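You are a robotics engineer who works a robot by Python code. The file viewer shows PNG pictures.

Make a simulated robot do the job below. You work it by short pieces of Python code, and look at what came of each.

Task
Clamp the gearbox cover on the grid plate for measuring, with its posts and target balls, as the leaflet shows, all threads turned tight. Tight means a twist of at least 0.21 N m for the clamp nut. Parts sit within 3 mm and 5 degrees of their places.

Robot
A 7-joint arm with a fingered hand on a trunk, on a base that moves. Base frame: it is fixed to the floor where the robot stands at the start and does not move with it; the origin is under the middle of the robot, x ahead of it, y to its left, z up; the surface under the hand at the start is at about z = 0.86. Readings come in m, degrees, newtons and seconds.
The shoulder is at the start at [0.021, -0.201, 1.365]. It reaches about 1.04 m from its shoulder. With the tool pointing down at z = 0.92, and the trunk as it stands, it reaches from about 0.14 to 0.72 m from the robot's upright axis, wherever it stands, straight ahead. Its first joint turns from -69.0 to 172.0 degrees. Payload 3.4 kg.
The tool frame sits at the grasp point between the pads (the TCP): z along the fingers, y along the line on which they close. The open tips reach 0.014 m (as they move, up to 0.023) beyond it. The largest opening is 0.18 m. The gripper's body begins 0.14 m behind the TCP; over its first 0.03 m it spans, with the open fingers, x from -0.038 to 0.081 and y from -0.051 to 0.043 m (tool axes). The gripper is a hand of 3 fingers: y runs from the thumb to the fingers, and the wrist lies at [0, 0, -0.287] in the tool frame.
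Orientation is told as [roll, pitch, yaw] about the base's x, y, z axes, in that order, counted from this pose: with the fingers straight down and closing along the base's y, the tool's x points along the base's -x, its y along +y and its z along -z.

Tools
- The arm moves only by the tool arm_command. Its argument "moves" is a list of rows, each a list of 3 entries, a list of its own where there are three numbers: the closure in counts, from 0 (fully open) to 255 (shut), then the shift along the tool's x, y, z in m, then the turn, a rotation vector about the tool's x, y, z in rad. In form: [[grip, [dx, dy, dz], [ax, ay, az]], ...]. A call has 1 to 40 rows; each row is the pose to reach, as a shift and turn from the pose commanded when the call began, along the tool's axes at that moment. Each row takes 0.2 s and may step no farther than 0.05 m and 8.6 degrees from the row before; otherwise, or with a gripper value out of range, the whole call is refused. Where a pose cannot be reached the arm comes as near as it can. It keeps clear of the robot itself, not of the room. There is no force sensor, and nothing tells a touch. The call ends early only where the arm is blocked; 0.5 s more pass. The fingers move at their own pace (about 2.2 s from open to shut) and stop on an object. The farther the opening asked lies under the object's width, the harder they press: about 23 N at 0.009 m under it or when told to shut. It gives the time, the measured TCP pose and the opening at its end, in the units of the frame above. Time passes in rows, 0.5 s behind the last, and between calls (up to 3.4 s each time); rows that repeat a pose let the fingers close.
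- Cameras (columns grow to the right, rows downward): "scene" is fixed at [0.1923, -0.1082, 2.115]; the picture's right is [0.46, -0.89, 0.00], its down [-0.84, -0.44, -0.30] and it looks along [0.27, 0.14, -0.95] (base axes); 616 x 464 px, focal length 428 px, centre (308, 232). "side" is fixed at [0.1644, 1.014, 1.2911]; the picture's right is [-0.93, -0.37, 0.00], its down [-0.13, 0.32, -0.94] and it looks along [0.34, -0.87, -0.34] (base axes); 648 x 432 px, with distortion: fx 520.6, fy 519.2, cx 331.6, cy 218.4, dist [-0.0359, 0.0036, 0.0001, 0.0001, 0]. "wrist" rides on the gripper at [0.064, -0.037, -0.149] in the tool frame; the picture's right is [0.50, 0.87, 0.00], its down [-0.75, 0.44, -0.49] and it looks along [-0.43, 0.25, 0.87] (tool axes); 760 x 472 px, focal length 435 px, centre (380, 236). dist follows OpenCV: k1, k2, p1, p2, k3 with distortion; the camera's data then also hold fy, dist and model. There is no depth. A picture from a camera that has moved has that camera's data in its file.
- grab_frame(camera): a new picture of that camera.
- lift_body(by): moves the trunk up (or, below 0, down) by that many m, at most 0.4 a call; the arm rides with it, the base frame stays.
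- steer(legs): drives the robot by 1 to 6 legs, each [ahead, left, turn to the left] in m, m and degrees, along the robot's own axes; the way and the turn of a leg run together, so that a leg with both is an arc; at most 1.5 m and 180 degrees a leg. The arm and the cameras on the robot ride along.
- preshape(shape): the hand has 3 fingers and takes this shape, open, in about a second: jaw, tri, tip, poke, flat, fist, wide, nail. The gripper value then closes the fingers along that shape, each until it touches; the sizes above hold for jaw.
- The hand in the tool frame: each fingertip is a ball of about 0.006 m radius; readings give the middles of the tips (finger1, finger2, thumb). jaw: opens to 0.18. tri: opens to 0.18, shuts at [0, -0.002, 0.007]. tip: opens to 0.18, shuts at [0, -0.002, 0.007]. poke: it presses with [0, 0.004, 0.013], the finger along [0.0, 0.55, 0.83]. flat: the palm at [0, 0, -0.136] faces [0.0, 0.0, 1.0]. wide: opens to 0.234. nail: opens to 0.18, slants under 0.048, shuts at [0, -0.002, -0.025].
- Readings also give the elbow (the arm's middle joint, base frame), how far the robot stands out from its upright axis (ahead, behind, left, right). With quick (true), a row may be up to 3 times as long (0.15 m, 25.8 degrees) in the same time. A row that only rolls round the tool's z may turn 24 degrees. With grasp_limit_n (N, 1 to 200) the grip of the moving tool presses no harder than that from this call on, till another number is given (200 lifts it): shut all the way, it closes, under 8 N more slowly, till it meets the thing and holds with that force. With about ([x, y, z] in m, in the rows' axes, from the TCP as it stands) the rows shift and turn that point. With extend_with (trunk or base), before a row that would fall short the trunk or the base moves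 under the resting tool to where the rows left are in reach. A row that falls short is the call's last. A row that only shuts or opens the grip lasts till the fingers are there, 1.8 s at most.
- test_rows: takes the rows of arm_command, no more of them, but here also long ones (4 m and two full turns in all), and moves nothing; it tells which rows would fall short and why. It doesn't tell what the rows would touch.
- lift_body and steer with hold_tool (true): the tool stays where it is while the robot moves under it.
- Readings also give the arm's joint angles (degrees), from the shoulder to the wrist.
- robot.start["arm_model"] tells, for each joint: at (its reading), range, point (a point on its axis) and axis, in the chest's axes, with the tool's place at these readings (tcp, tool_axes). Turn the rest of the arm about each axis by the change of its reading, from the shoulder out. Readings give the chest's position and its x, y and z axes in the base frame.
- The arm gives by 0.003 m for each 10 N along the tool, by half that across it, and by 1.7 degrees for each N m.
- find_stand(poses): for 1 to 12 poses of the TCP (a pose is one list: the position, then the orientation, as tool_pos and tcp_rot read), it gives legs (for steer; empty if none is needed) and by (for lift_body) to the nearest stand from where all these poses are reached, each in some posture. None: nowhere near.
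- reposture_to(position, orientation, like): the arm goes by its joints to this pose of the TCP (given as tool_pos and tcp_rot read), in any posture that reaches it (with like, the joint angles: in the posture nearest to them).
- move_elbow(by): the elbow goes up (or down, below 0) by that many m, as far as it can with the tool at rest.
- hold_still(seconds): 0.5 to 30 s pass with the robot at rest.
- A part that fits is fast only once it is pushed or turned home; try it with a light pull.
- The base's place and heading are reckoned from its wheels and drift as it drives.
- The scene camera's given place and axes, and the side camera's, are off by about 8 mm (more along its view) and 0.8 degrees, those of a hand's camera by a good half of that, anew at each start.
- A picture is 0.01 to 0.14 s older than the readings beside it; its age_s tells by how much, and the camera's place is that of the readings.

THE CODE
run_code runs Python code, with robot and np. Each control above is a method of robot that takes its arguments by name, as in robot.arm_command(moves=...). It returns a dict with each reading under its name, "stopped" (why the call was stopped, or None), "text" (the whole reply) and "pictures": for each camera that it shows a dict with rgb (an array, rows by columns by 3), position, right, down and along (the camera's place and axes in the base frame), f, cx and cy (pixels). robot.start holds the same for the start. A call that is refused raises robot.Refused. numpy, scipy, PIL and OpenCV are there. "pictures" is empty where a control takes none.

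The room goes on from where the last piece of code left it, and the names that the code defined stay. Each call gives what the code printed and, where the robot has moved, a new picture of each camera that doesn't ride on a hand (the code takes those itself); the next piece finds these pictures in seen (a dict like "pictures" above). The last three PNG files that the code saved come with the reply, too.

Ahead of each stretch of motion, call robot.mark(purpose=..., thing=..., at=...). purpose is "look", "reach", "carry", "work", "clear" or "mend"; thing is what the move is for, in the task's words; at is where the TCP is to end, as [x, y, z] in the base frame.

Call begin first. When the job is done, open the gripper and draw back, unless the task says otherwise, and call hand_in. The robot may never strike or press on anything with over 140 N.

Request:
begin()

```text
The code runs in /workdir/runs/start0.
time: 0.0
tool_pos: [0.3469, -0.4393, 1.2062]
tcp_rot: [0.1, 0.1, -0.1]
grip_width: 0.1798
shape: jaw
fingertips: [[0.0827, 0.0475, 0.0078], [-0.0835, 0.0479, 0.007], [-0.0006, -0.0958, 0.0068]]
joint angles: [11.0, 125.4, -18.3, 112.4, -59.0, 73.5, 98.6]
elbow: [0.0126, -0.5226, 1.5817]
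trunk travel left (down, up): [-0.471, 0.071]
robot x, y, heading: [-0.0017, -0.0034, 0.0]
stands out: [0.44, 0.257, 0.237, 0.606]
chest position: [0.0024, -0.008, 1.3647]
chest axes: [[1.0, 0.0, -0.0039], [0.0, 1.0, 0.0058], [0.0039, -0.0058, 1.0]]
at 0 s; pictures: scene, side
```

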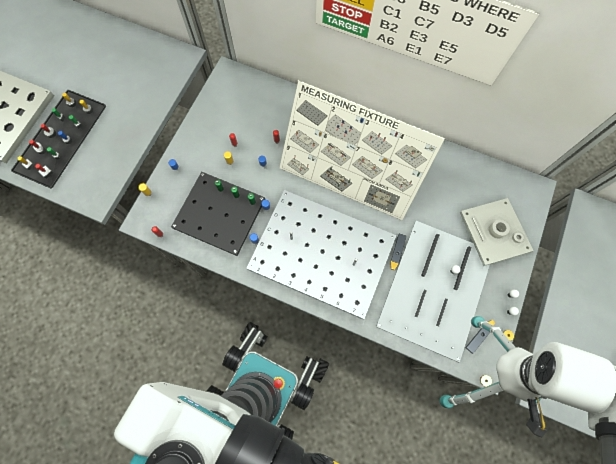

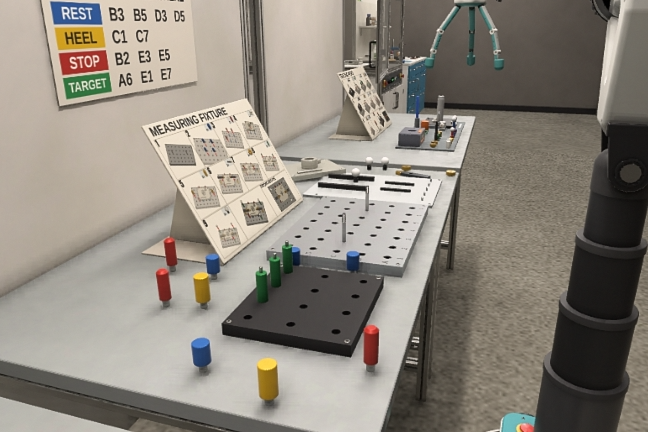

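```python
from PIL import Image
import cv2, json
print({k:v for k,v in robot.start.items() if k!='pictures'})
for k,p in robot.start['pictures'].items():
    print(k,{a:b for a,b in p.items() if a!='rgb'})
def save(rgb,name,box=None,s=1):
    im=Image.fromarray(np.asarray(rgb).astype(np.uint8))
    if box: im=im.crop(box)
    if s!=1: im=im.resize((int(im.width*s),int(im.height*s)),Image.BICUBIC)
    im.save(name)
P=robot.start['pictures']
save(P['scene']['rgb'],'a.png',(270,70,460,230),6)
save(P['side']['rgb'],'b.png',(130,90,320,270),6)
w=robot.grab_frame(camera='wrist')
print(w.keys())
save(w['pictures']['wrist']['rgb'],'c.png',None,1.5)
```

```text
{'stopped': None, 'text': 'time: 0.0\ntool_pos: [0.3469, -0.4393, 1.2062]\ntcp_rot: [0.1, 0.1, -0.1]\ngrip_width: 0.1798\nshape: jaw\nfingertips: [[0.0827, 0.0475, 0.0078], [-0.0835, 0.0479, 0.007], [-0.0006, -0.0958, 0.0068]]\njoint angles: [11.0, 125.4, -18.3, 112.4, -59.0, 73.5, 98.6]\nelbow: [0.0126, -0.5226, 1.5817]\ntrunk travel left (down, up): [-0.471, 0.071]\nrobot x, y, heading: [-0.0017, -0.0034, 0.0]\nstands out: [0.44, 0.257, 0.237, 0.606]\nchest position: [0.0024, -0.008, 1.3647]\nchest axes: [[1.0, 0.0, -0.0039], [0.0, 1.0, 0.0058], [0.0039, -0.0058, 1.0]]', 'time': 0.0, 'tool_pos': [0.3469, -0.4393, 1.2062], 'tcp_rot': [0.1, 0.1, -0.1], 'grip_width': 0.1798, 'shape': 'jaw', 'fingertips': [[0.0827, 0.0475, 0.0078], [-0.0835, 0.0479, 0.007], [-0.0006, -0.0958, 0.0068]], 'joint angles': [11.0, 125.4, -18.3, 112.4, -59.0, 73.5, 98.6], 'elbow': [0.0126, -0.5226, 1.5817], 'trunk travel left (down, up)': [-0.471, 0.071], 'robot x, y, heading': [-0.0017, -0.0034, 0.0], 'stands out': [0.44, 0.257, 0.237, 0.606], 'chest position': [0.0024, -0.008, 1.3647], 'chest axes': [[1.0, 0.0, -0.0039], [0.0, 1.0, 0.0058], [0.0039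, -0.0058, 1.0]], 'arm_model': {'at': [10.96, 125.36, -18.28, 112.35, -59.01, 73.54, 98.6], 'range': [[-66.0, 170.0], [-23.0, 147.0], [-147.0, 147.0], [2.0, 144.0], [-164.0, 164.0], [-115.0, 115.0], [-172.0, 172.0]], 'point': [[0.0184, -0.1182, 0.0013], [0.0184, -0.1931, 0.0017], [0.0056, -0.2868, 0.0678], [0.0073, -0.5115, 0.2199], [0.1239, -0.5218, 0.2041], [0.3433, -0.4223, 0.1355], [0.3435, -0.4228, 0.0805]], 'axis': [[0.0, -1.0, 0.0058], [-0.9815, -0.0011, -0.1913], [-0.1107, -0.8123, 0.5727], [0.1598, 0.5542, 0.8169], [0.9493, 0.1406, -0.2811], [-0.1498, 0.9887, -0.0112], [0.004, -0.0107, -0.9999]], 'slides': [False, False, False, False, False, False, False], 'tcp': [0.3444, -0.4253, -0.1517], 'tool_axes': [[-1.0, -0.0003, -0.004], [-0.0003, 0.9999, -0.0107], [0.004, -0.0107, -0.9999]]}}
scene {'position': array([ 0.1923, -0.1082,  2.115 ]), 'right': array([ 0.4637, -0.886 ,  0.    ]), 'down': array([-0.8442, -0.4418, -0.3036]), 'along': array([ 0.269 ,  0.1408, -0.9528]), 'f': 428.5, 'cx': 308.0, 'cy': 232.0, 'age_s': 0.082}
wrist {'position': array([ 0.2837, -0.4767,  1.3541]), 'right': array([-4.998e-01,  8.662e-01,  8.000e-04]), 'down': array([0.7542, 0.4348, 0.4921]), 'along': array([ 0.4258,  0.2465, -0.8706]), 'f': 434.9, 'cx': 380.0, 'cy': 236.0, 'age_s': 0.025}
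side {'position': array([0.1644, 1.014 , 1.2911]), 'right': array([-0.9306, -0.3661,  0.    ]), 'down': array([-0.1255,  0.3189, -0.9394]), 'along': array([ 0.344 , -0.8742, -0.3427]), 'f': 520.6, 'cx': 331.6, 'cy': 218.4, 'fy': 519.2, 'dist': array([-0.0359,  0.0036,  0.0001,  0.0001,  0.    ]), 'model': 'radial', 'age_s': 0.079}
dict_keys(['stopped', 'text', 'taken', 'pictures'])
at 0 s; pictures: a.png, b.png, c.png
```

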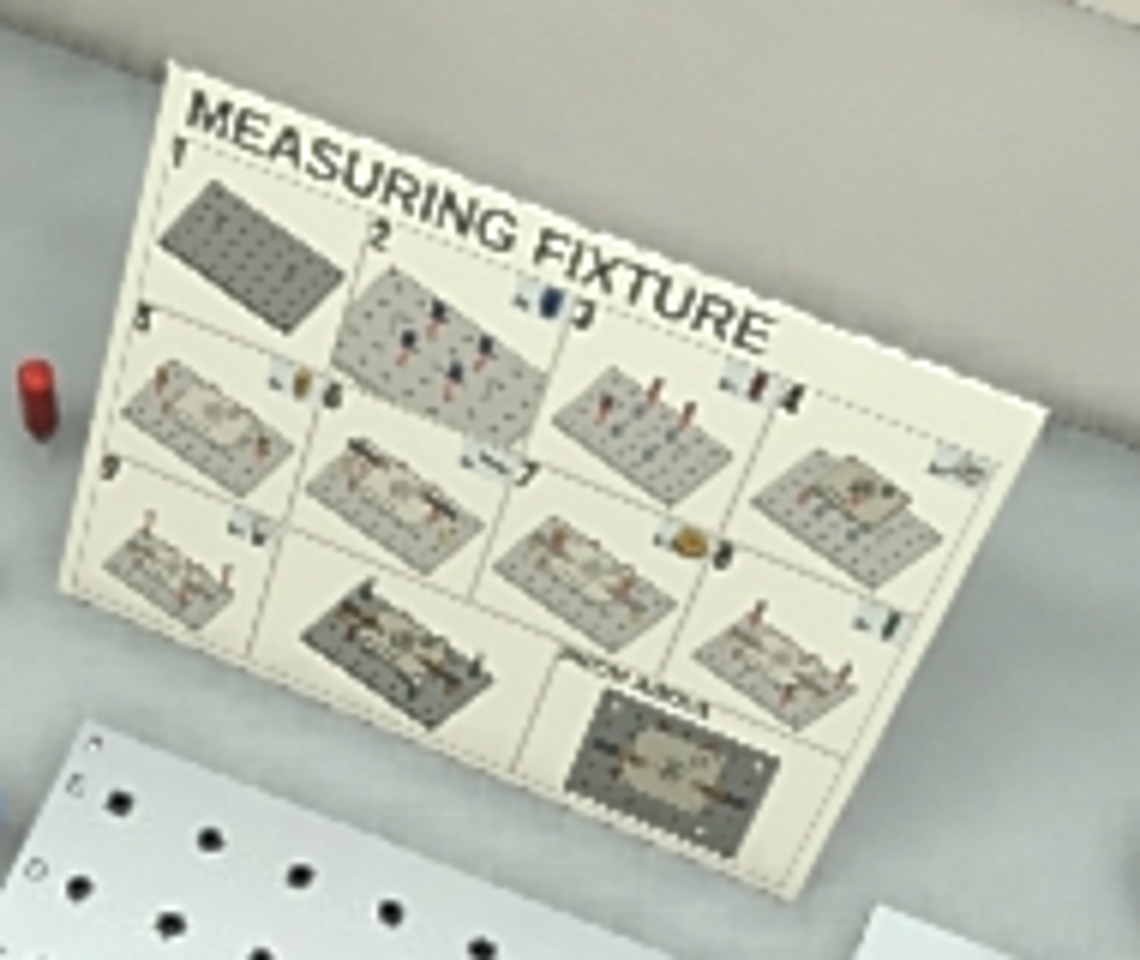

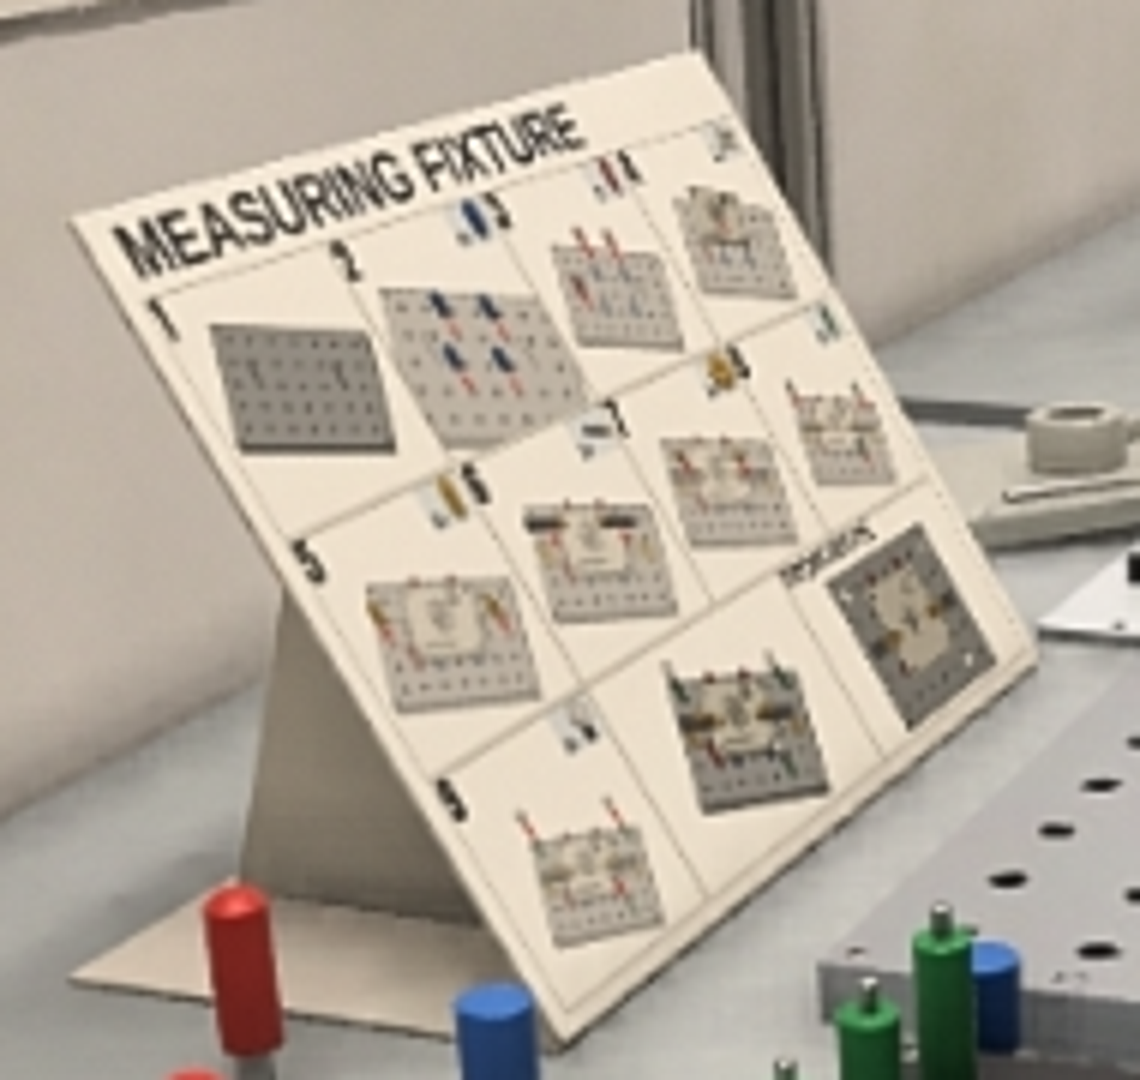

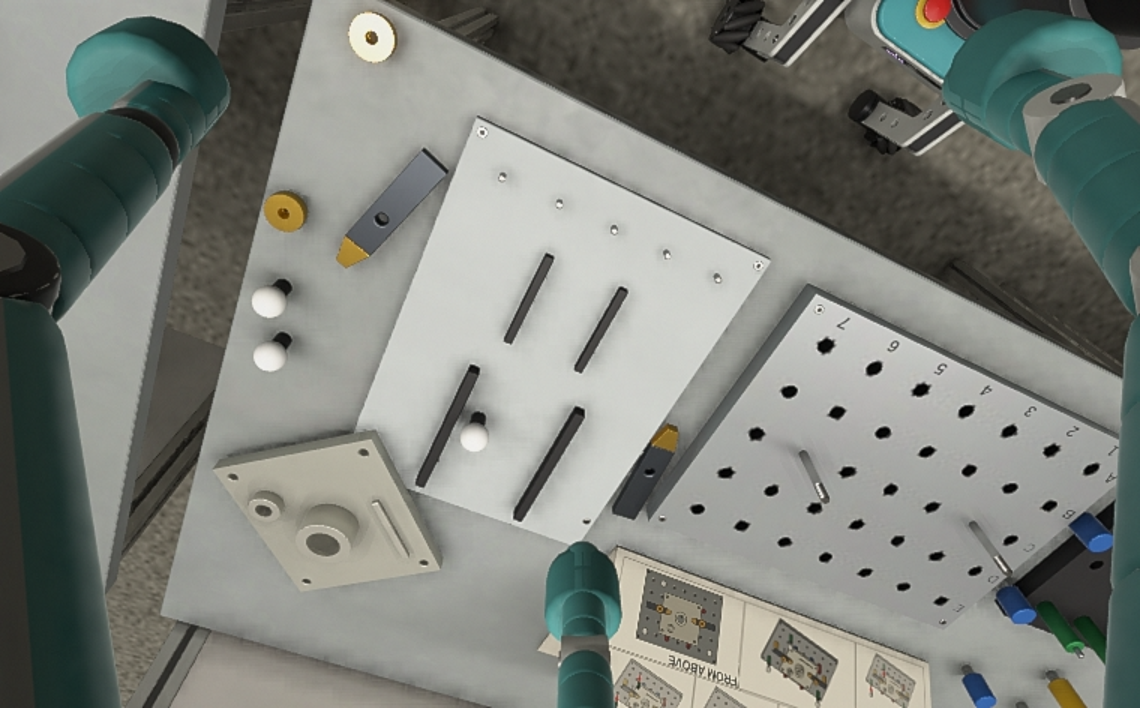

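```python
W0=w['pictures']['wrist']; S0=P['scene']; D0=P['side']
save(S0['rgb'],'a.png',(120,110,410,330),4.5)
save(S0['rgb'],'b.png',(370,180,560,410),5)
save(D0['rgb'],'c.png',(130,140,480,420),4)
```

```text
at 0 s; pictures: a.png, b.png, c.png
```

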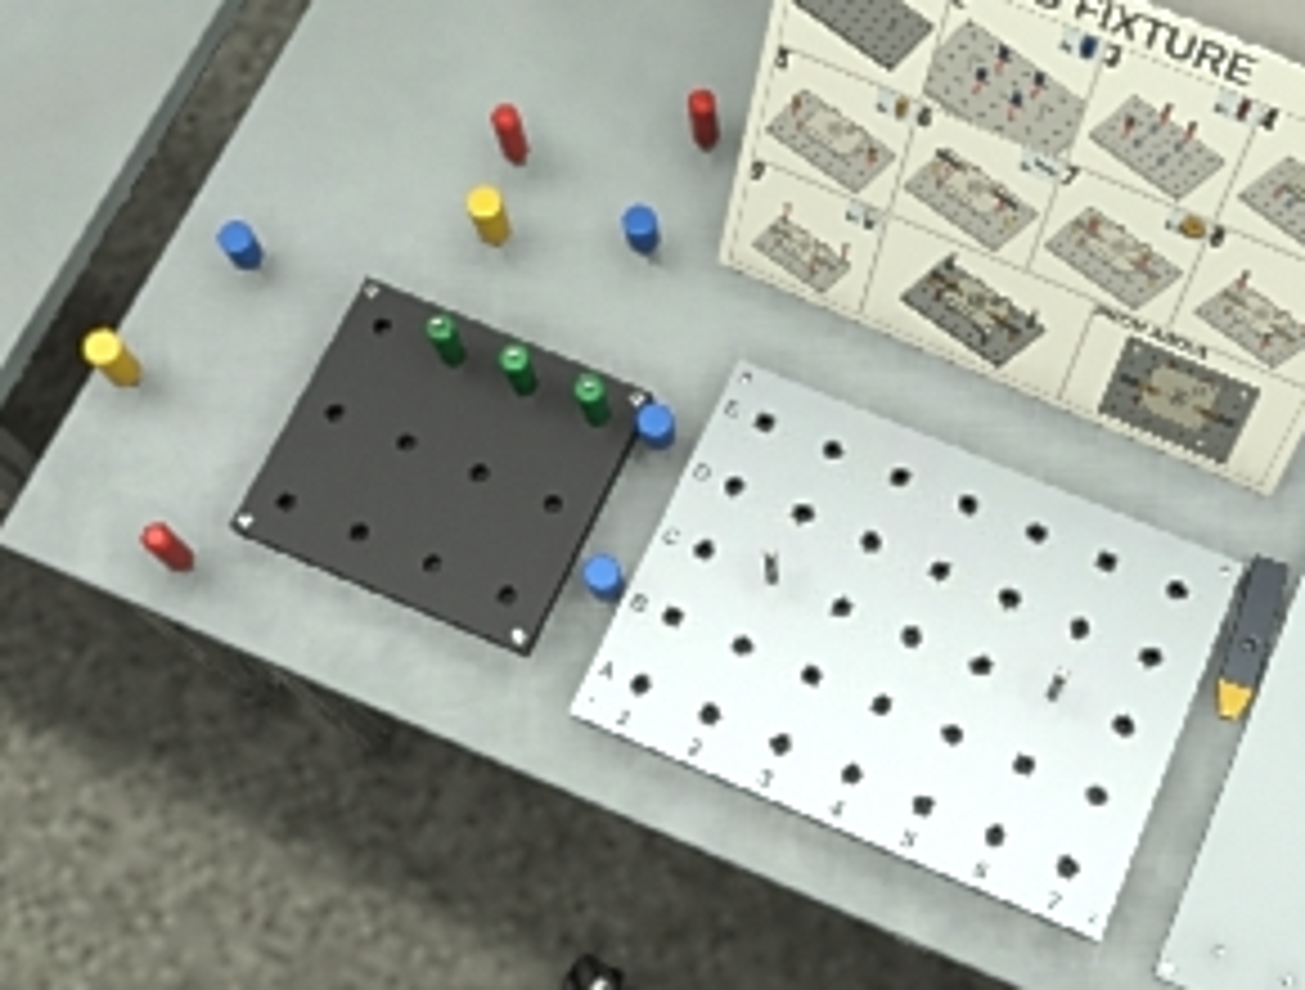

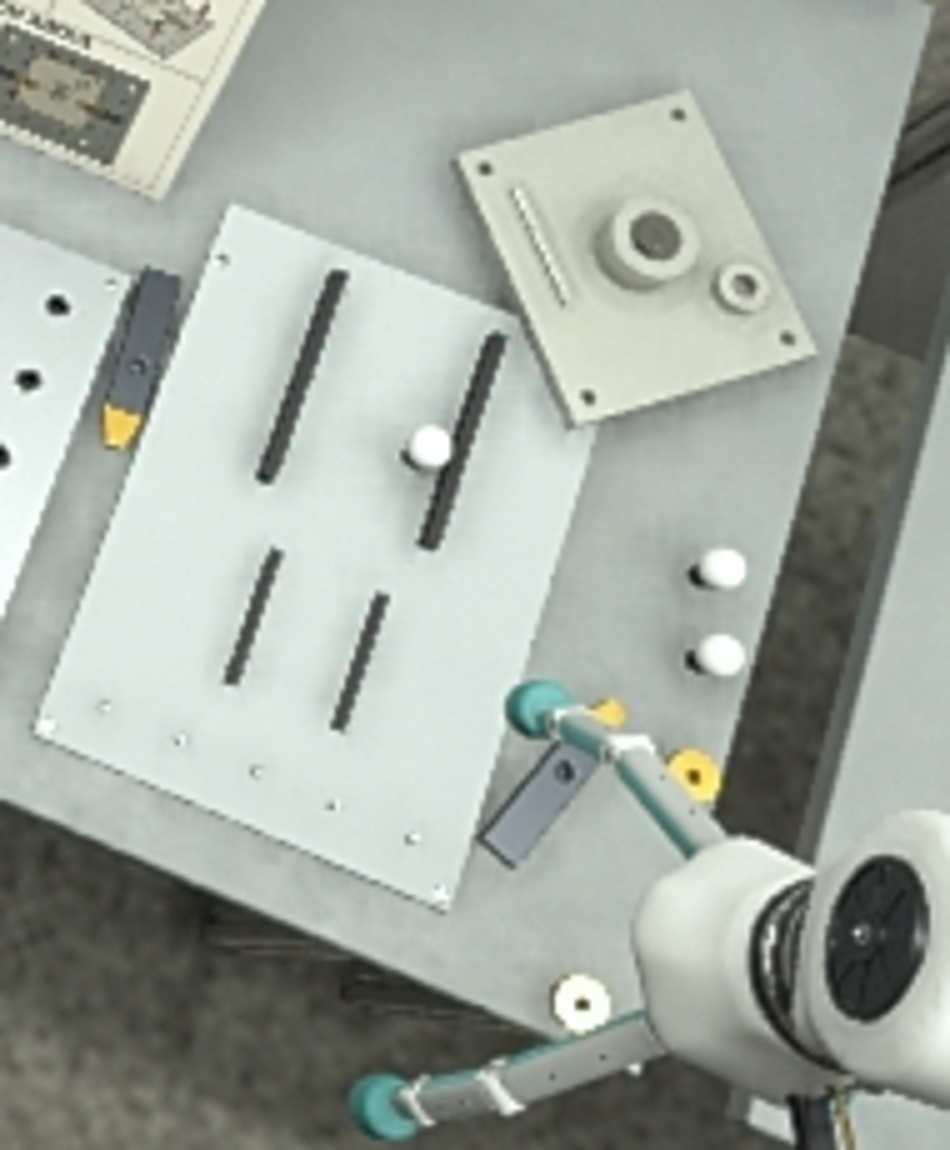

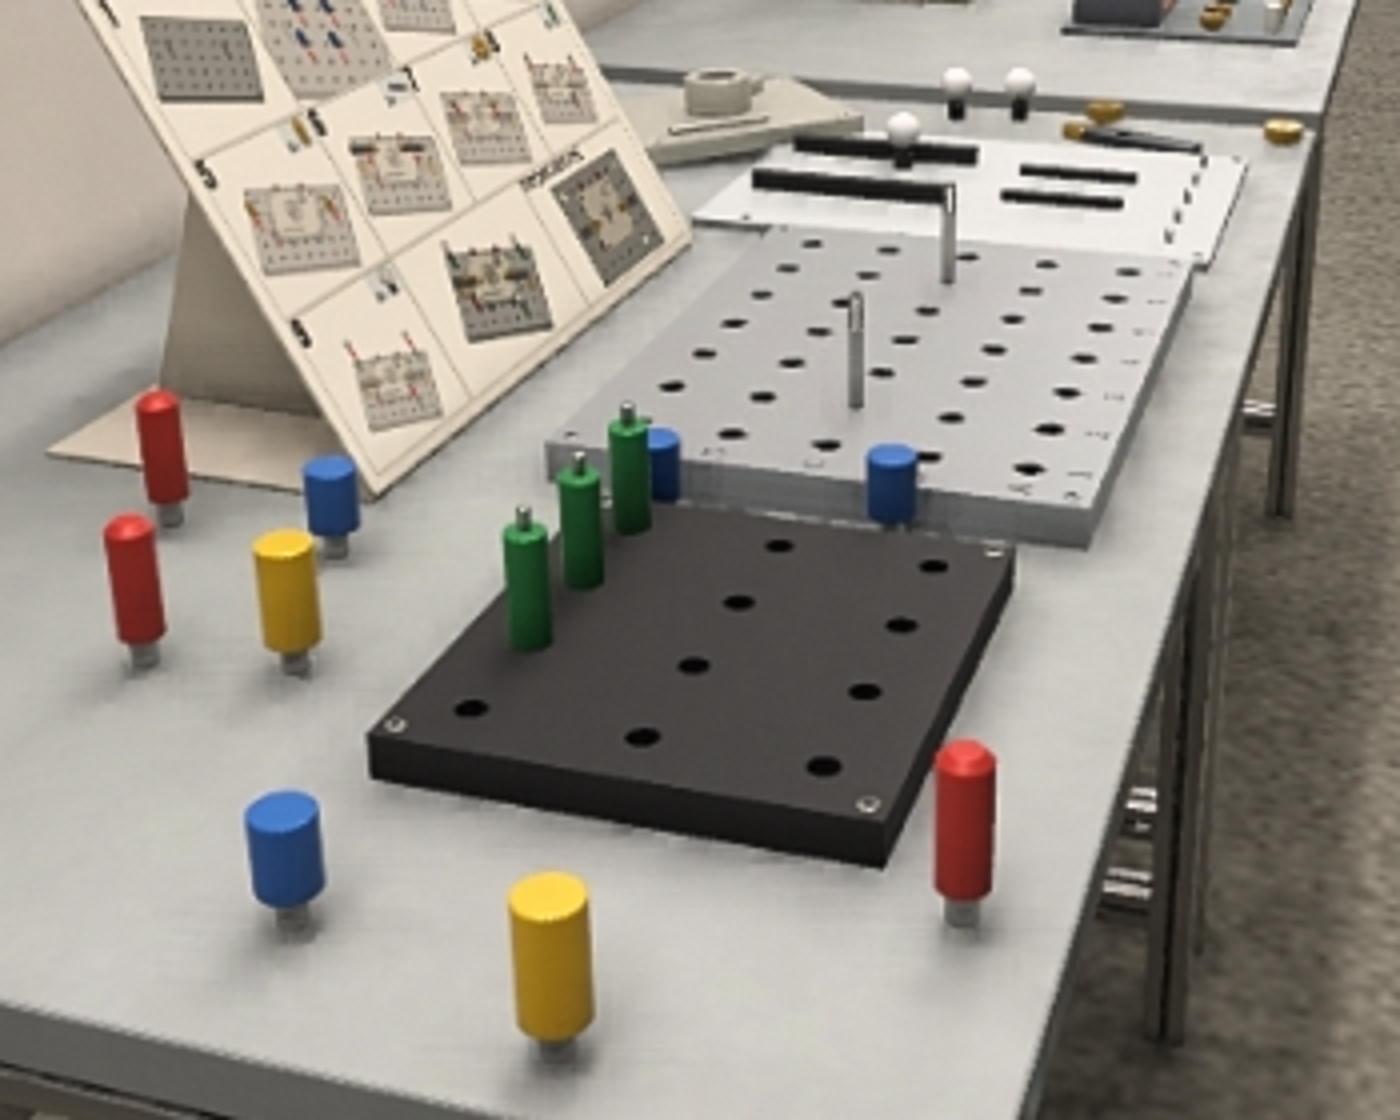

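```python
save(W0['rgb'],'a.png',(100,0,400,410),3)
save(W0['rgb'],'b.png',(380,340,660,472),5)
save(D0['rgb'],'c.png',(30,0,230,120),5)
```

```text
at 0 s; pictures: a.png, b.png, c.png
```

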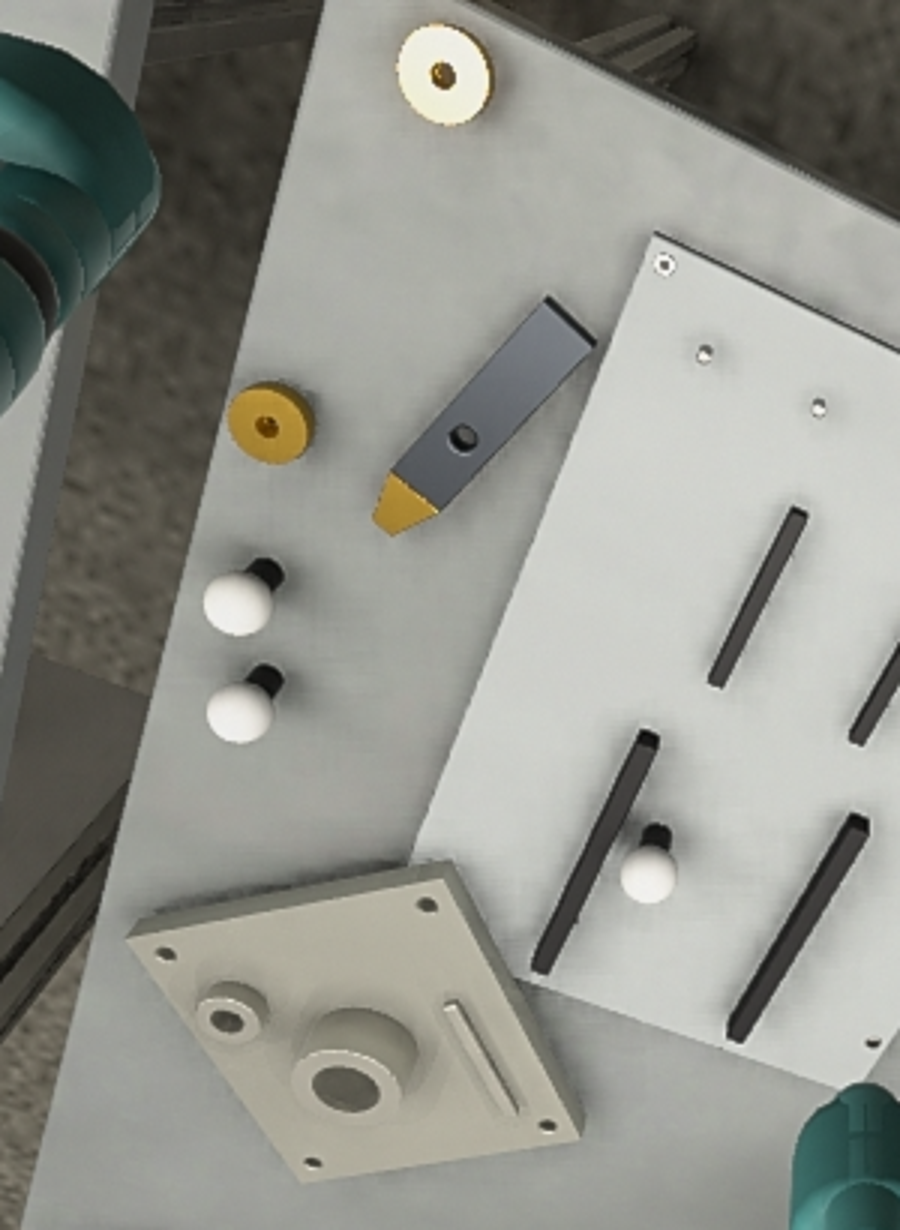

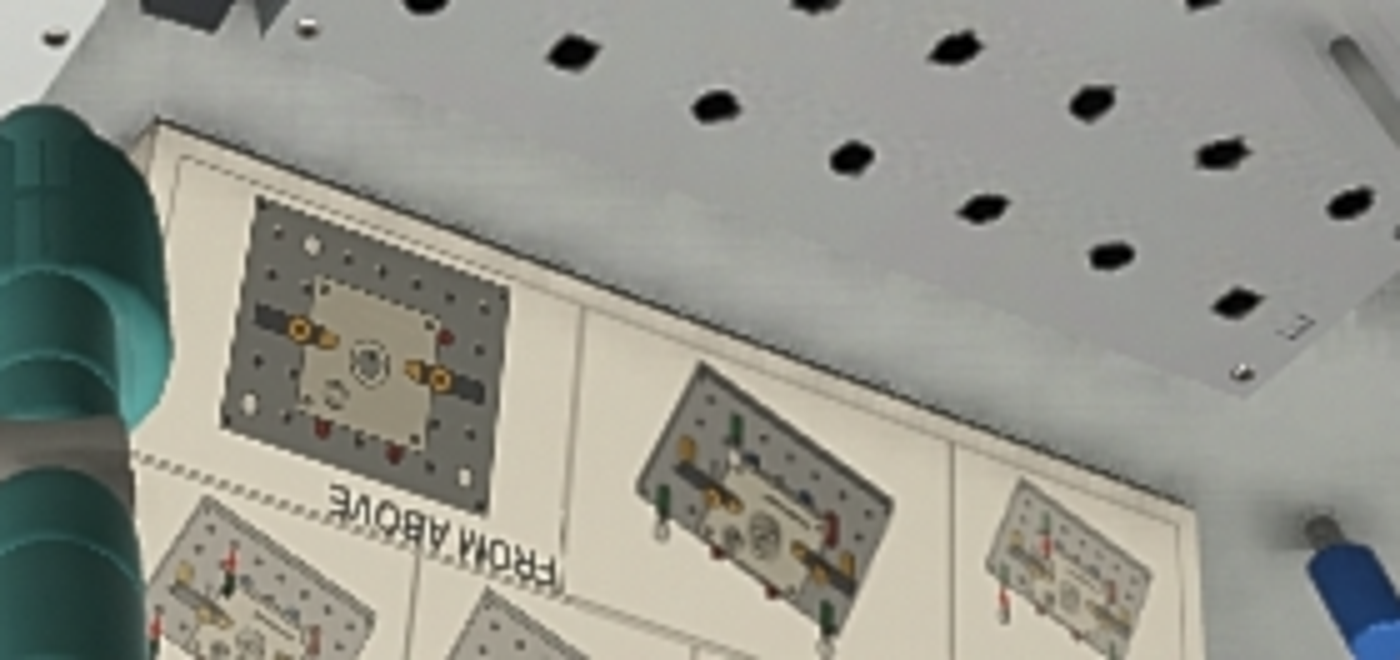

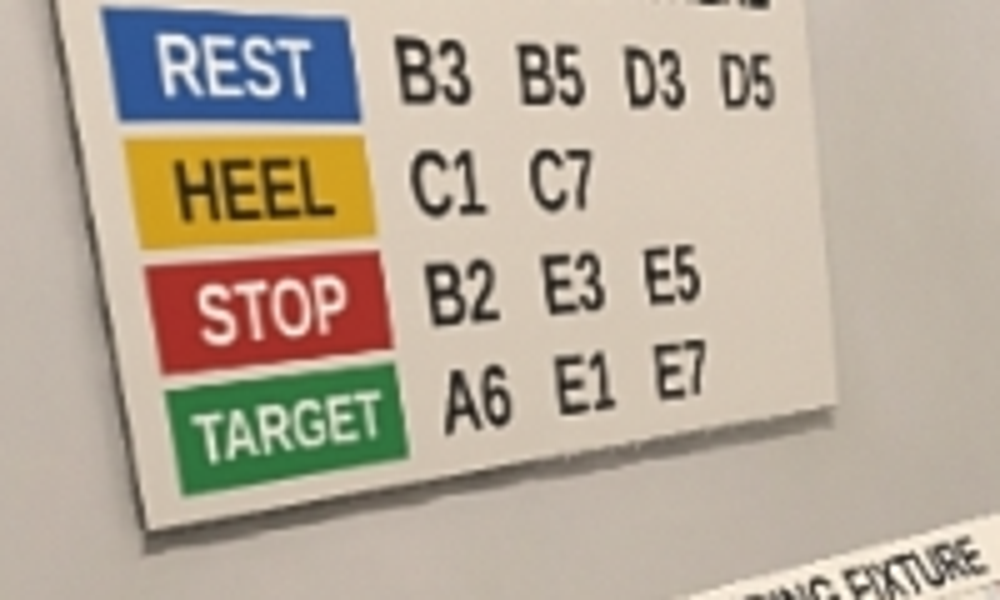

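```python
from scipy.spatial.transform import Rotation as Rot
from scipy.optimize import least_squares
from scipy import ndimage as ndi
def camR(c): 
    R=np.array([c['right'],c['down'],c['along']],float).T
    u,s,vt=np.linalg.svd(R); return u@vt
def proj(c,X):
    X=np.atleast_2d(X); q=(X-np.array(c['position']))@camR(c)
    x=q[:,0]/q[:,2]; y=q[:,1]/q[:,2]
    if 'dist' in c and c['dist'] is not None:
        k1,k2,p1,p2,k3=c['dist']; r2=x*x+y*y; d=1+k1*r2+k2*r2**2+k3*r2**3
        x,y=x*d+2*p1*x*y+p2*(r2+2*x*x), y*d+p1*(r2+2*y*y)+2*p2*x*y
    return np.stack([c['f']*x+c['cx'],c.get('fy',c['f'])*y+c['cy']],1)
def ray(c,uv):
    u,v=uv; x=(u-c['cx'])/c['f']; y=(v-c['cy'])/c.get('fy',c['f'])
    if 'dist' in c and c['dist'] is not None:
        x,y=cv2.undistortPoints(np.array([[[x,y]]],float),np.eye(3),np.array(c['dist'],float))[0,0]
    d=camR(c)@np.array([x,y,1.]); return d/np.linalg.norm(d)
def onz(c,uv,z):
    d=ray(c,uv); p=np.array(c['position']); return p+d*(z-p[2])/d[2]
def tri(obs):
    A=np.zeros((3,3)); b=np.zeros(3)
    for c,uv in obs:
        d=ray(c,uv); M=np.eye(3)-np.outer(d,d); A+=M; b+=M@np.array(c['position'])
    return np.linalg.solve(A,b)
def darkblobs(rgb,thr=70,amin=5,amax=400):
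    g=np.asarray(rgb).astype(float).mean(2)
    lab,n=ndi.label(g<thr); out=[]
    for i,sl in enumerate(ndi.find_objects(lab)):
        m=lab[sl]==i+1
        if amin<=m.sum()<=amax:
            y0,y1,x0,x1=max(sl[0].start-2,0),sl[0].stop+2,max(sl[1].start-2,0),sl[1].stop+2
            sub=g[y0:y1,x0:x1]; bg=np.percentile(sub,85)
            mm=ndi.binary_dilation(lab[y0:y1,x0:x1]==i+1,iterations=2)
            wgt=np.clip(bg*0.93-sub,0,None)*mm
            if wgt.sum()<=0: continue
            yy,xx=np.mgrid[y0:y0+sub.shape[0],x0:x0+sub.shape[1]]
            out.append(((wgt*xx).sum()/wgt.sum()+.5,(wgt*yy).sum()/wgt.sum()+.5,m.sum()))
    return np.array(out)
# rough corners
cs={'A1':(120+640/4.5,110+684/4.5),'A7':(120+1067/4.5,110+866/4.5),'E1':(120+765/4.5,110+422/4.5),'E7':(120+1177/4.5,110+590/4.5)}
cw={'A7':(826/1.5,345/1.5),'A1':(1091/1.5,469/1.5),'E7':(697/1.5,509/1.5),'E1':(941/1.5,601/1.5)}
cd={'A1':(130+1030/4,140+468/4),'A7':(130+1128/4,140+272/4),'E1':(130+640/4,140+422/4),'E7':(130+812/4,140+244/4)}
for k in cs:
    print(k,tri([(S0,cs[k]),(W0,cw[k])]).round(4),tri([(S0,cs[k]),(D0,cd[k])]).round(4),tri([(D0,cd[k]),(W0,cw[k])]).round(4))
```

```text
A1 [0.3901 0.1535 0.8687] [0.3933 0.1488 0.89  ] [0.3877 0.1381 0.8828]
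A7 [ 0.4146 -0.1493  0.8596] [ 0.4162 -0.1491  0.8892] [ 0.4104 -0.162   0.8824]
E1 [0.5955 0.1705 0.8647] [0.5904 0.163  0.8892] [0.5866 0.1543 0.8809]
E7 [ 0.6234 -0.1341  0.8552] [ 0.614  -0.135   0.8877] [ 0.6116 -0.1467  0.8795]
at 0 s; pictures: none, as the robot has not moved
```

```python
ROWS='ABCDE'
def gl(name): return np.array([ (ROWS.index(name[0])-2)*0.05, -(int(name[1])-4)*0.05, 0.0])
HN=[r+str(c) for r in ROWS for c in range(1,8) if r+str(c) not in('C2','C6')]
def match(c,corn,thr,tol=4):
    H,_=cv2.findHomography(np.array([gl(k)[:2] for k in corn]),np.array([corn[k] for k in corn]))
    B=darkblobs(c['rgb'],thr)
    out={}
    for k in HN:
        p=H@np.array([*gl(k)[:2],1]); p=p[:2]/p[2]
        d=np.linalg.norm(B[:,:2]-p,axis=1); j=d.argmin()
        if d[j]<tol: out[k]=B[j,:2]
    return out
ms=match(S0,cs,90); mw=match(W0,cw,60); md=match(D0,cd,90)
for nm,c,m in(('s',S0,ms),('w',W0,mw),('d',D0,md)):
    L=np.array([gl(k) for k in m]); U=np.array(list(m.values()))
    def f(p): return (proj(c,Rot.from_rotvec(p[3:6]).apply(L)+p[:3])-U).ravel()
    r=least_squares(f,[.5,0,.88,0,0,0.08],loss='soft_l1',f_scale=.3)
    print(nm,len(m),r.x[:3].round(4),np.degrees(r.x[3:]).round(2),np.sqrt((r.fun**2).mean()).round(2))
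```

```text
s 33 [0.5055 0.0071 0.8854] [0.68 0.07 4.37] 0.07
w 33 [ 0.4904 -0.0092  0.8834] [-0.25  0.71  4.25] 0.13
d 27 [ 0.5075 -0.0077  0.8824] [-0.17  0.34  4.27] 0.31
at 0 s; pictures: none, as the robot has not moved
```

```python
def recam(c,m,extra=None):
    L=np.array([gl(k) for k in m]); U=np.array(list(m.values()))
    def f(p): return (proj(c,Rot.from_rotvec(p[3:6]).apply(L)+p[:3])-U).ravel()
    r=least_squares(f,[.5,0,.88,0,0,0.08],loss='soft_l1',f_scale=.3)
    R=Rot.from_rotvec(r.x[3:6]).as_matrix(); t=r.x[:3]
    d=dict(c); d['position']=R.T@(np.array(c['position'])-t)
    Rc=R.T@camR(c); d['right'],d['down'],d['along']=Rc.T
    return d
SP,WP,DP=recam(S0,ms),recam(W0,mw),recam(D0,md)
from PIL import ImageDraw
def crop(c,box,s,name,pts=None,grid=10,lines=None):
    im=Image.fromarray(np.asarray(c['rgb']).astype(np.uint8)).crop(box)
    im=im.resize((int(im.width*s),int(im.height*s)),Image.BICUBIC); d=ImageDraw.Draw(im)
    if grid:
        for u in range(int(np.ceil(box[0]/grid))*grid,box[2],grid):
            d.line([((u-box[0])*s,0),((u-box[0])*s,8)],fill=(255,0,255)); d.text(((u-box[0])*s+2,8),str(u),fill=(255,0,255))
        for v in range(int(np.ceil(box[1]/grid))*grid,box[3],grid):
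            d.line([(0,(v-box[1])*s),(8,(v-box[1])*s)],fill=(255,0,255)); d.text((10,(v-box[1])*s-5),str(v),fill=(255,0,255))
    if pts is not None:
        for u,v in pts:
            x,y=(u-box[0])*s,(v-box[1])*s; d.ellipse([x-1.5,y-1.5,x+1.5,y+1.5],fill=(255,0,255))
    if lines is not None:
        for L in lines:
            d.line([((u-box[0])*s,(v-box[1])*s) for u,v in L],fill=(0,255,255))
    if name: im.save(name)
    return im
crop(D0,(150,230,310,320),8,'a.png')
crop(D0,(180,315,400,415),6,'b.png')
crop(D0,(400,0,520,90),9,'c.png')
def sc(x,y): return (120+x/4.5,110+y/4.5)
def sd(x,y): return (130+x/4,140+y/4)
tops={'blue1':(sc(236,238),sd(283,808)),'blue2':(sc(640,221),sd(329,467)),'blue3':(sc(656,423),sd(660,437)),'blue4':(sc(602,574),sd(892,454)),
'yel1':(sc(102,346),sd(550,895)),'yel2':(sc(484,203),sd(285,545)),'red1':(sc(155,537),sd(966,752)),'red2':(sc(505,117),sd(130,523)),'red3':(sc(702,102),sd(157,399)),
'g1':(sc(437,324),sd(524,508)),'g2':(sc(512,355),sd(579,454)),'g3':(sc(587,385),sd(628,405))}
TP={}
for k,(a,b) in tops.items():
    X=tri([(SP,a),(DP,b)]); TP[k]=X; print(k,X.round(4),(proj(SP,X)-a).round(1),(proj(DP,X)-b).round(1))
```

```text
blue1 [0.0715 0.5354 0.0226] [[ 0.  -0.2]] [[0.4 0.1]]
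blue2 [0.1946 0.2862 0.0223] [[ 0.  -0.1]] [[0.2 0.1]]
blue3 [0.0627 0.2125 0.0228] [[ 0. -0.]] [[0.1 0. ]]
blue4 [-0.0464  0.2005  0.0225] [[ 0.1 -0.2]] [[0.3 0.1]]
yel1 [-0.0398  0.5712  0.0368] [[-0.   0.1]] [[-0.3 -0.1]]
yel2 [0.1578 0.3857 0.0359] [[-0.  0.]] [[-0.1 -0. ]]
red1 [-0.1433  0.4699  0.0436] [[ 0.1 -0.2]] [[0.4 0.1]]
red2 [0.2202 0.3992 0.0432] [[-0. -0.]] [[0.1 0. ]]
red3 [0.2865 0.2797 0.0424] [[-0.  -0.2]] [[0.3 0.1]]
g1 [0.0587 0.3668 0.0568] [[ 0.  -0.4]] [[0.7 0.2]]
g2 [0.0587 0.3118 0.0566] [[ 0.1 -0.4]] [[0.6 0.2]]
g3 [0.0587 0.2572 0.057 ] [[ 0.  -0.3]] [[0.5 0.2]]
at 0 s; pictures: a.png, b.png, c.png
```

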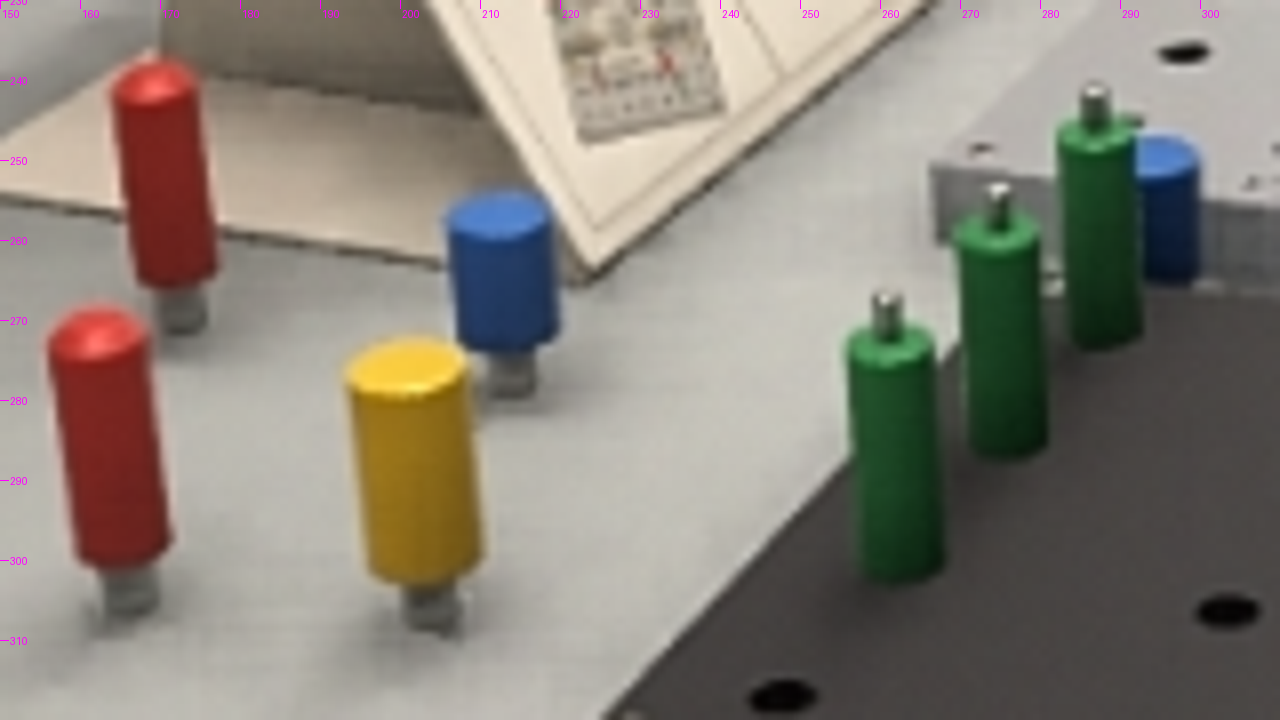

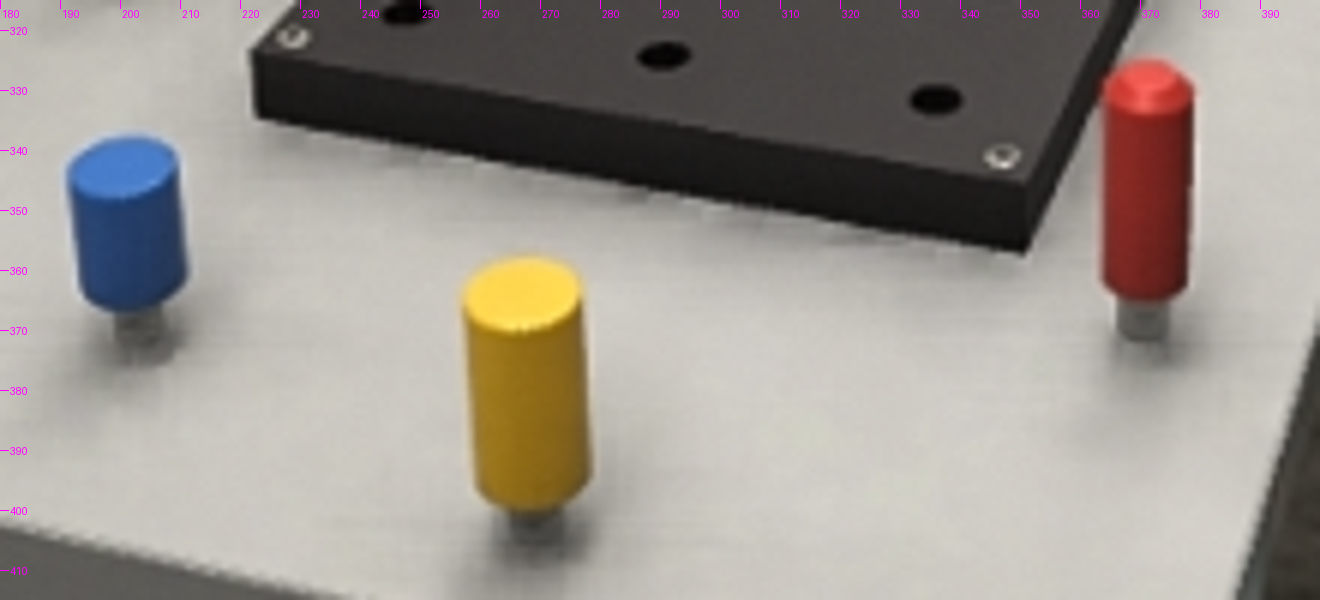

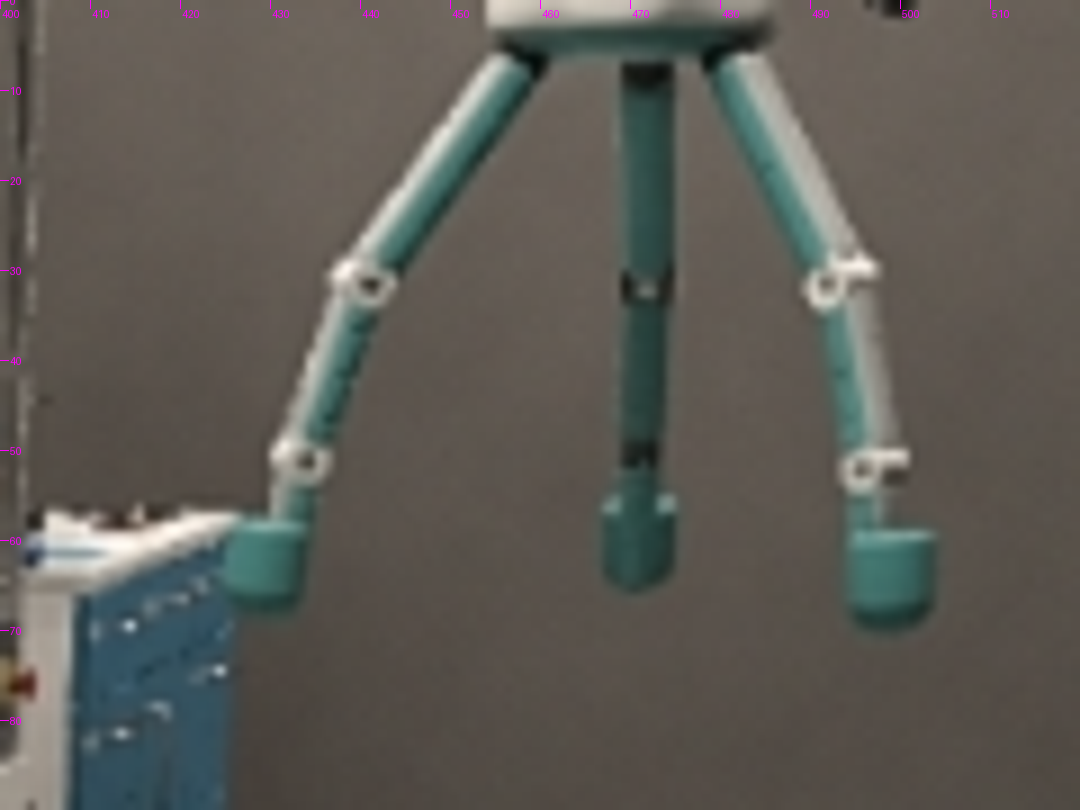

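```python
def s2(x,y): return (370+x/5,180+y/5)
def w2(x,y): return (100+x/3,y/3)
def w1(x,y): return (x/1.5,y/1.5)
rp={'ball1':[(SP,s2(430,446)),(WP,w2(649,874)),(DP,sd(903,128))],
'ball2':[(SP,s2(723,569)),(WP,w2(240,712)),(DP,sd(957,82))],
'ball3':[(SP,s2(721,655)),(WP,w2(238,603)),(DP,sd(1020,82))],
'nut1':[(SP,s2(695,776)),(WP,w2(266,426)),(DP,sd(1105,106))],
'nut2':[(SP,s2(581,1003)),(WP,w2(443,76)),(DP,sd(1283,124))],
'boss':[(SP,s2(656,237)),(WP,w2(346,1088)),(DP,sd(716,76))],
'sboss':[(SP,s2(743,285)),(WP,w2(227,1020))],
'ch1':[(SP,s2(485,168)),(WP,w2(548,1126))],'ch2':[(SP,s2(679,115)),(WP,w2(313,1162))],'ch3':[(SP,s2(788,339)),(WP,w2(166,954))],'ch4':[(SP,s2(588,397)),(WP,w2(428,905))],
'strapA_hole':[(SP,s2(565,771)),(WP,w2(463,438))],
'strapB_hole':[(SP,s2(139,367)),(WP,w1(650,471))],
'stud6':[(WP,w1(826,500)),(DP,sd(949,186))],'stud2':[(WP,w1(1008,572)),(DP,sd(856,294))],
}
for k,o in rp.items():
    X=tri(o); TP[k]=X; print(k,X.round(4),[(proj(c,X)-u).round(1)[0].tolist() for c,u in o])
for k,u in dict(tFL=(120,230),tBL=(219,57),tBR=(556,181),leafL=sc(722,262),leafR=sc(1272,493)).items(): print(k,onz(SP,u,-0.02).round(3))
print('tFR',onz(WP,w1(318,0),-.02),onz(WP,w1(400,5),-.02),onz(WP,w1(1100,368),-.02))
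print('leaf topL',tri([(SP,(270+170/6,70+62/6)),(DP,(130+70/6,90+215/6))]),'topR',tri([(SP,(270+1050/6,70+412/6)),(DP,(130+697/6,90+52/6))]))
for k,u in dict(wl=(255,328),wr=(320,362),wl2=(228,362),wr2=(305,400)).items(): print(k,onz(S0,u,0.08).round(3))
print('plate corner', tri([(SP,sc(571,712)),(DP,sd(1090,508))]), onz(DP,sd(1088,547),-0.02))
print('holder', tri([(SP,sc(232,523)),(DP,sd(886,822))]), tri([(SP,sc(367,279)),(DP,sd(369,733))]), onz(DP,sd(883,868),-0.02), onz(SP,sc(527,654),-.004),onz(SP,sc(652,396),-.004))
crop(W0,(390,260,480,360),10,'a.png')
crop(S0,(190,310,360,464),6,'b.png')
crop(W0,(0,0,760,472),2,'c.png',grid=50)
```

```text
ball1 [ 0.1005 -0.3774  0.0166] [[0.1, 0.2], [-0.1, 0.7], [0.1, 0.2]]
ball2 [ 0.1018 -0.5562  0.0088] [[0.1, -0.1], [0.0, 0.6], [0.2, 0.2]]
ball3 [ 0.0529 -0.5678  0.0094] [[0.1, 0.1], [-0.0, 0.8], [0.2, 0.2]]
nut1 [-0.014  -0.5791 -0.0082] [[0.1, 0.2], [0.2, 0.4], [-0.0, 0.0]]
nut2 [-0.1571 -0.5534 -0.0062] [[0.4, 0.2], [0.8, 1.0], [0.2, 0.1]]
boss [ 0.2738 -0.4612  0.0246] [[0.1, -0.1], [-0.0, 0.4], [0.2, 0.2]]
sboss [ 0.2742 -0.5237  0.0067] [[0.2, -0.0], [0.5, -0.1]]
ch1 [ 0.2895 -0.3613 -0.0049] [[0.0, -0.0], [0.0, -0.0]]
ch2 [ 0.3736 -0.4634 -0.0088] [[0.0, -0.0], [0.0, -0.0]]
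ch3 [ 0.2564 -0.5605 -0.0031] [[0.1, 0.0], [0.1, -0.0]]
ch4 [ 1.726e-01 -4.588e-01 -4.000e-04] [[-0.0, 0.0], [-0.0, 0.0]]
strapA_hole [-0.0385 -0.5127 -0.016 ] [[-0.0, 0.0], [-0.0, 0.0]]
strapB_hole [ 0.0873 -0.2086 -0.0121] [[-0.1, 0.1], [-0.2, 0.2]]
stud6 [ 0.0001 -0.0996  0.0607] [[-0.1, 0.2], [0.1, 0.1]]
stud2 [-0.0003  0.099   0.0608] [[-0.2, 0.5], [0.3, 0.2]]
tFL [-0.178  0.594 -0.02 ]
tBL [ 0.51   0.605 -0.02 ]
tBR [ 0.518 -0.595 -0.02 ]
leafL [ 0.206  0.231 -0.02 ]
leafR [ 0.198 -0.187 -0.02 ]
tFR [-0.16154801 -0.59556362 -0.02      ] [-0.18211105 -0.54624643 -0.02      ] [-0.17971583  0.0918889  -0.02      ]
leaf topL [0.35310989 0.23022512 0.24418959] topR [ 0.34436413 -0.19066991  0.24256489]
wl [0.237 0.194 0.08 ]
wr [ 0.243 -0.143  0.08 ]
wl2 [0.049 0.227 0.08 ]
wr2 [ 0.068 -0.158  0.08 ]
plate corner [-0.13478567  0.18375385 -0.00030316] [-0.13488926  0.18406908 -0.02      ]
holder [-0.10905177  0.448568   -0.00283881] [ 0.08838474  0.44921735 -0.0023612 ] [-0.11024452  0.45152619 -0.02      ] [-0.11038483  0.22802965 -0.004     ] [ 0.0880213   0.22981414 -0.004     ]
at 0 s; pictures: a.png, b.png, c.png
```

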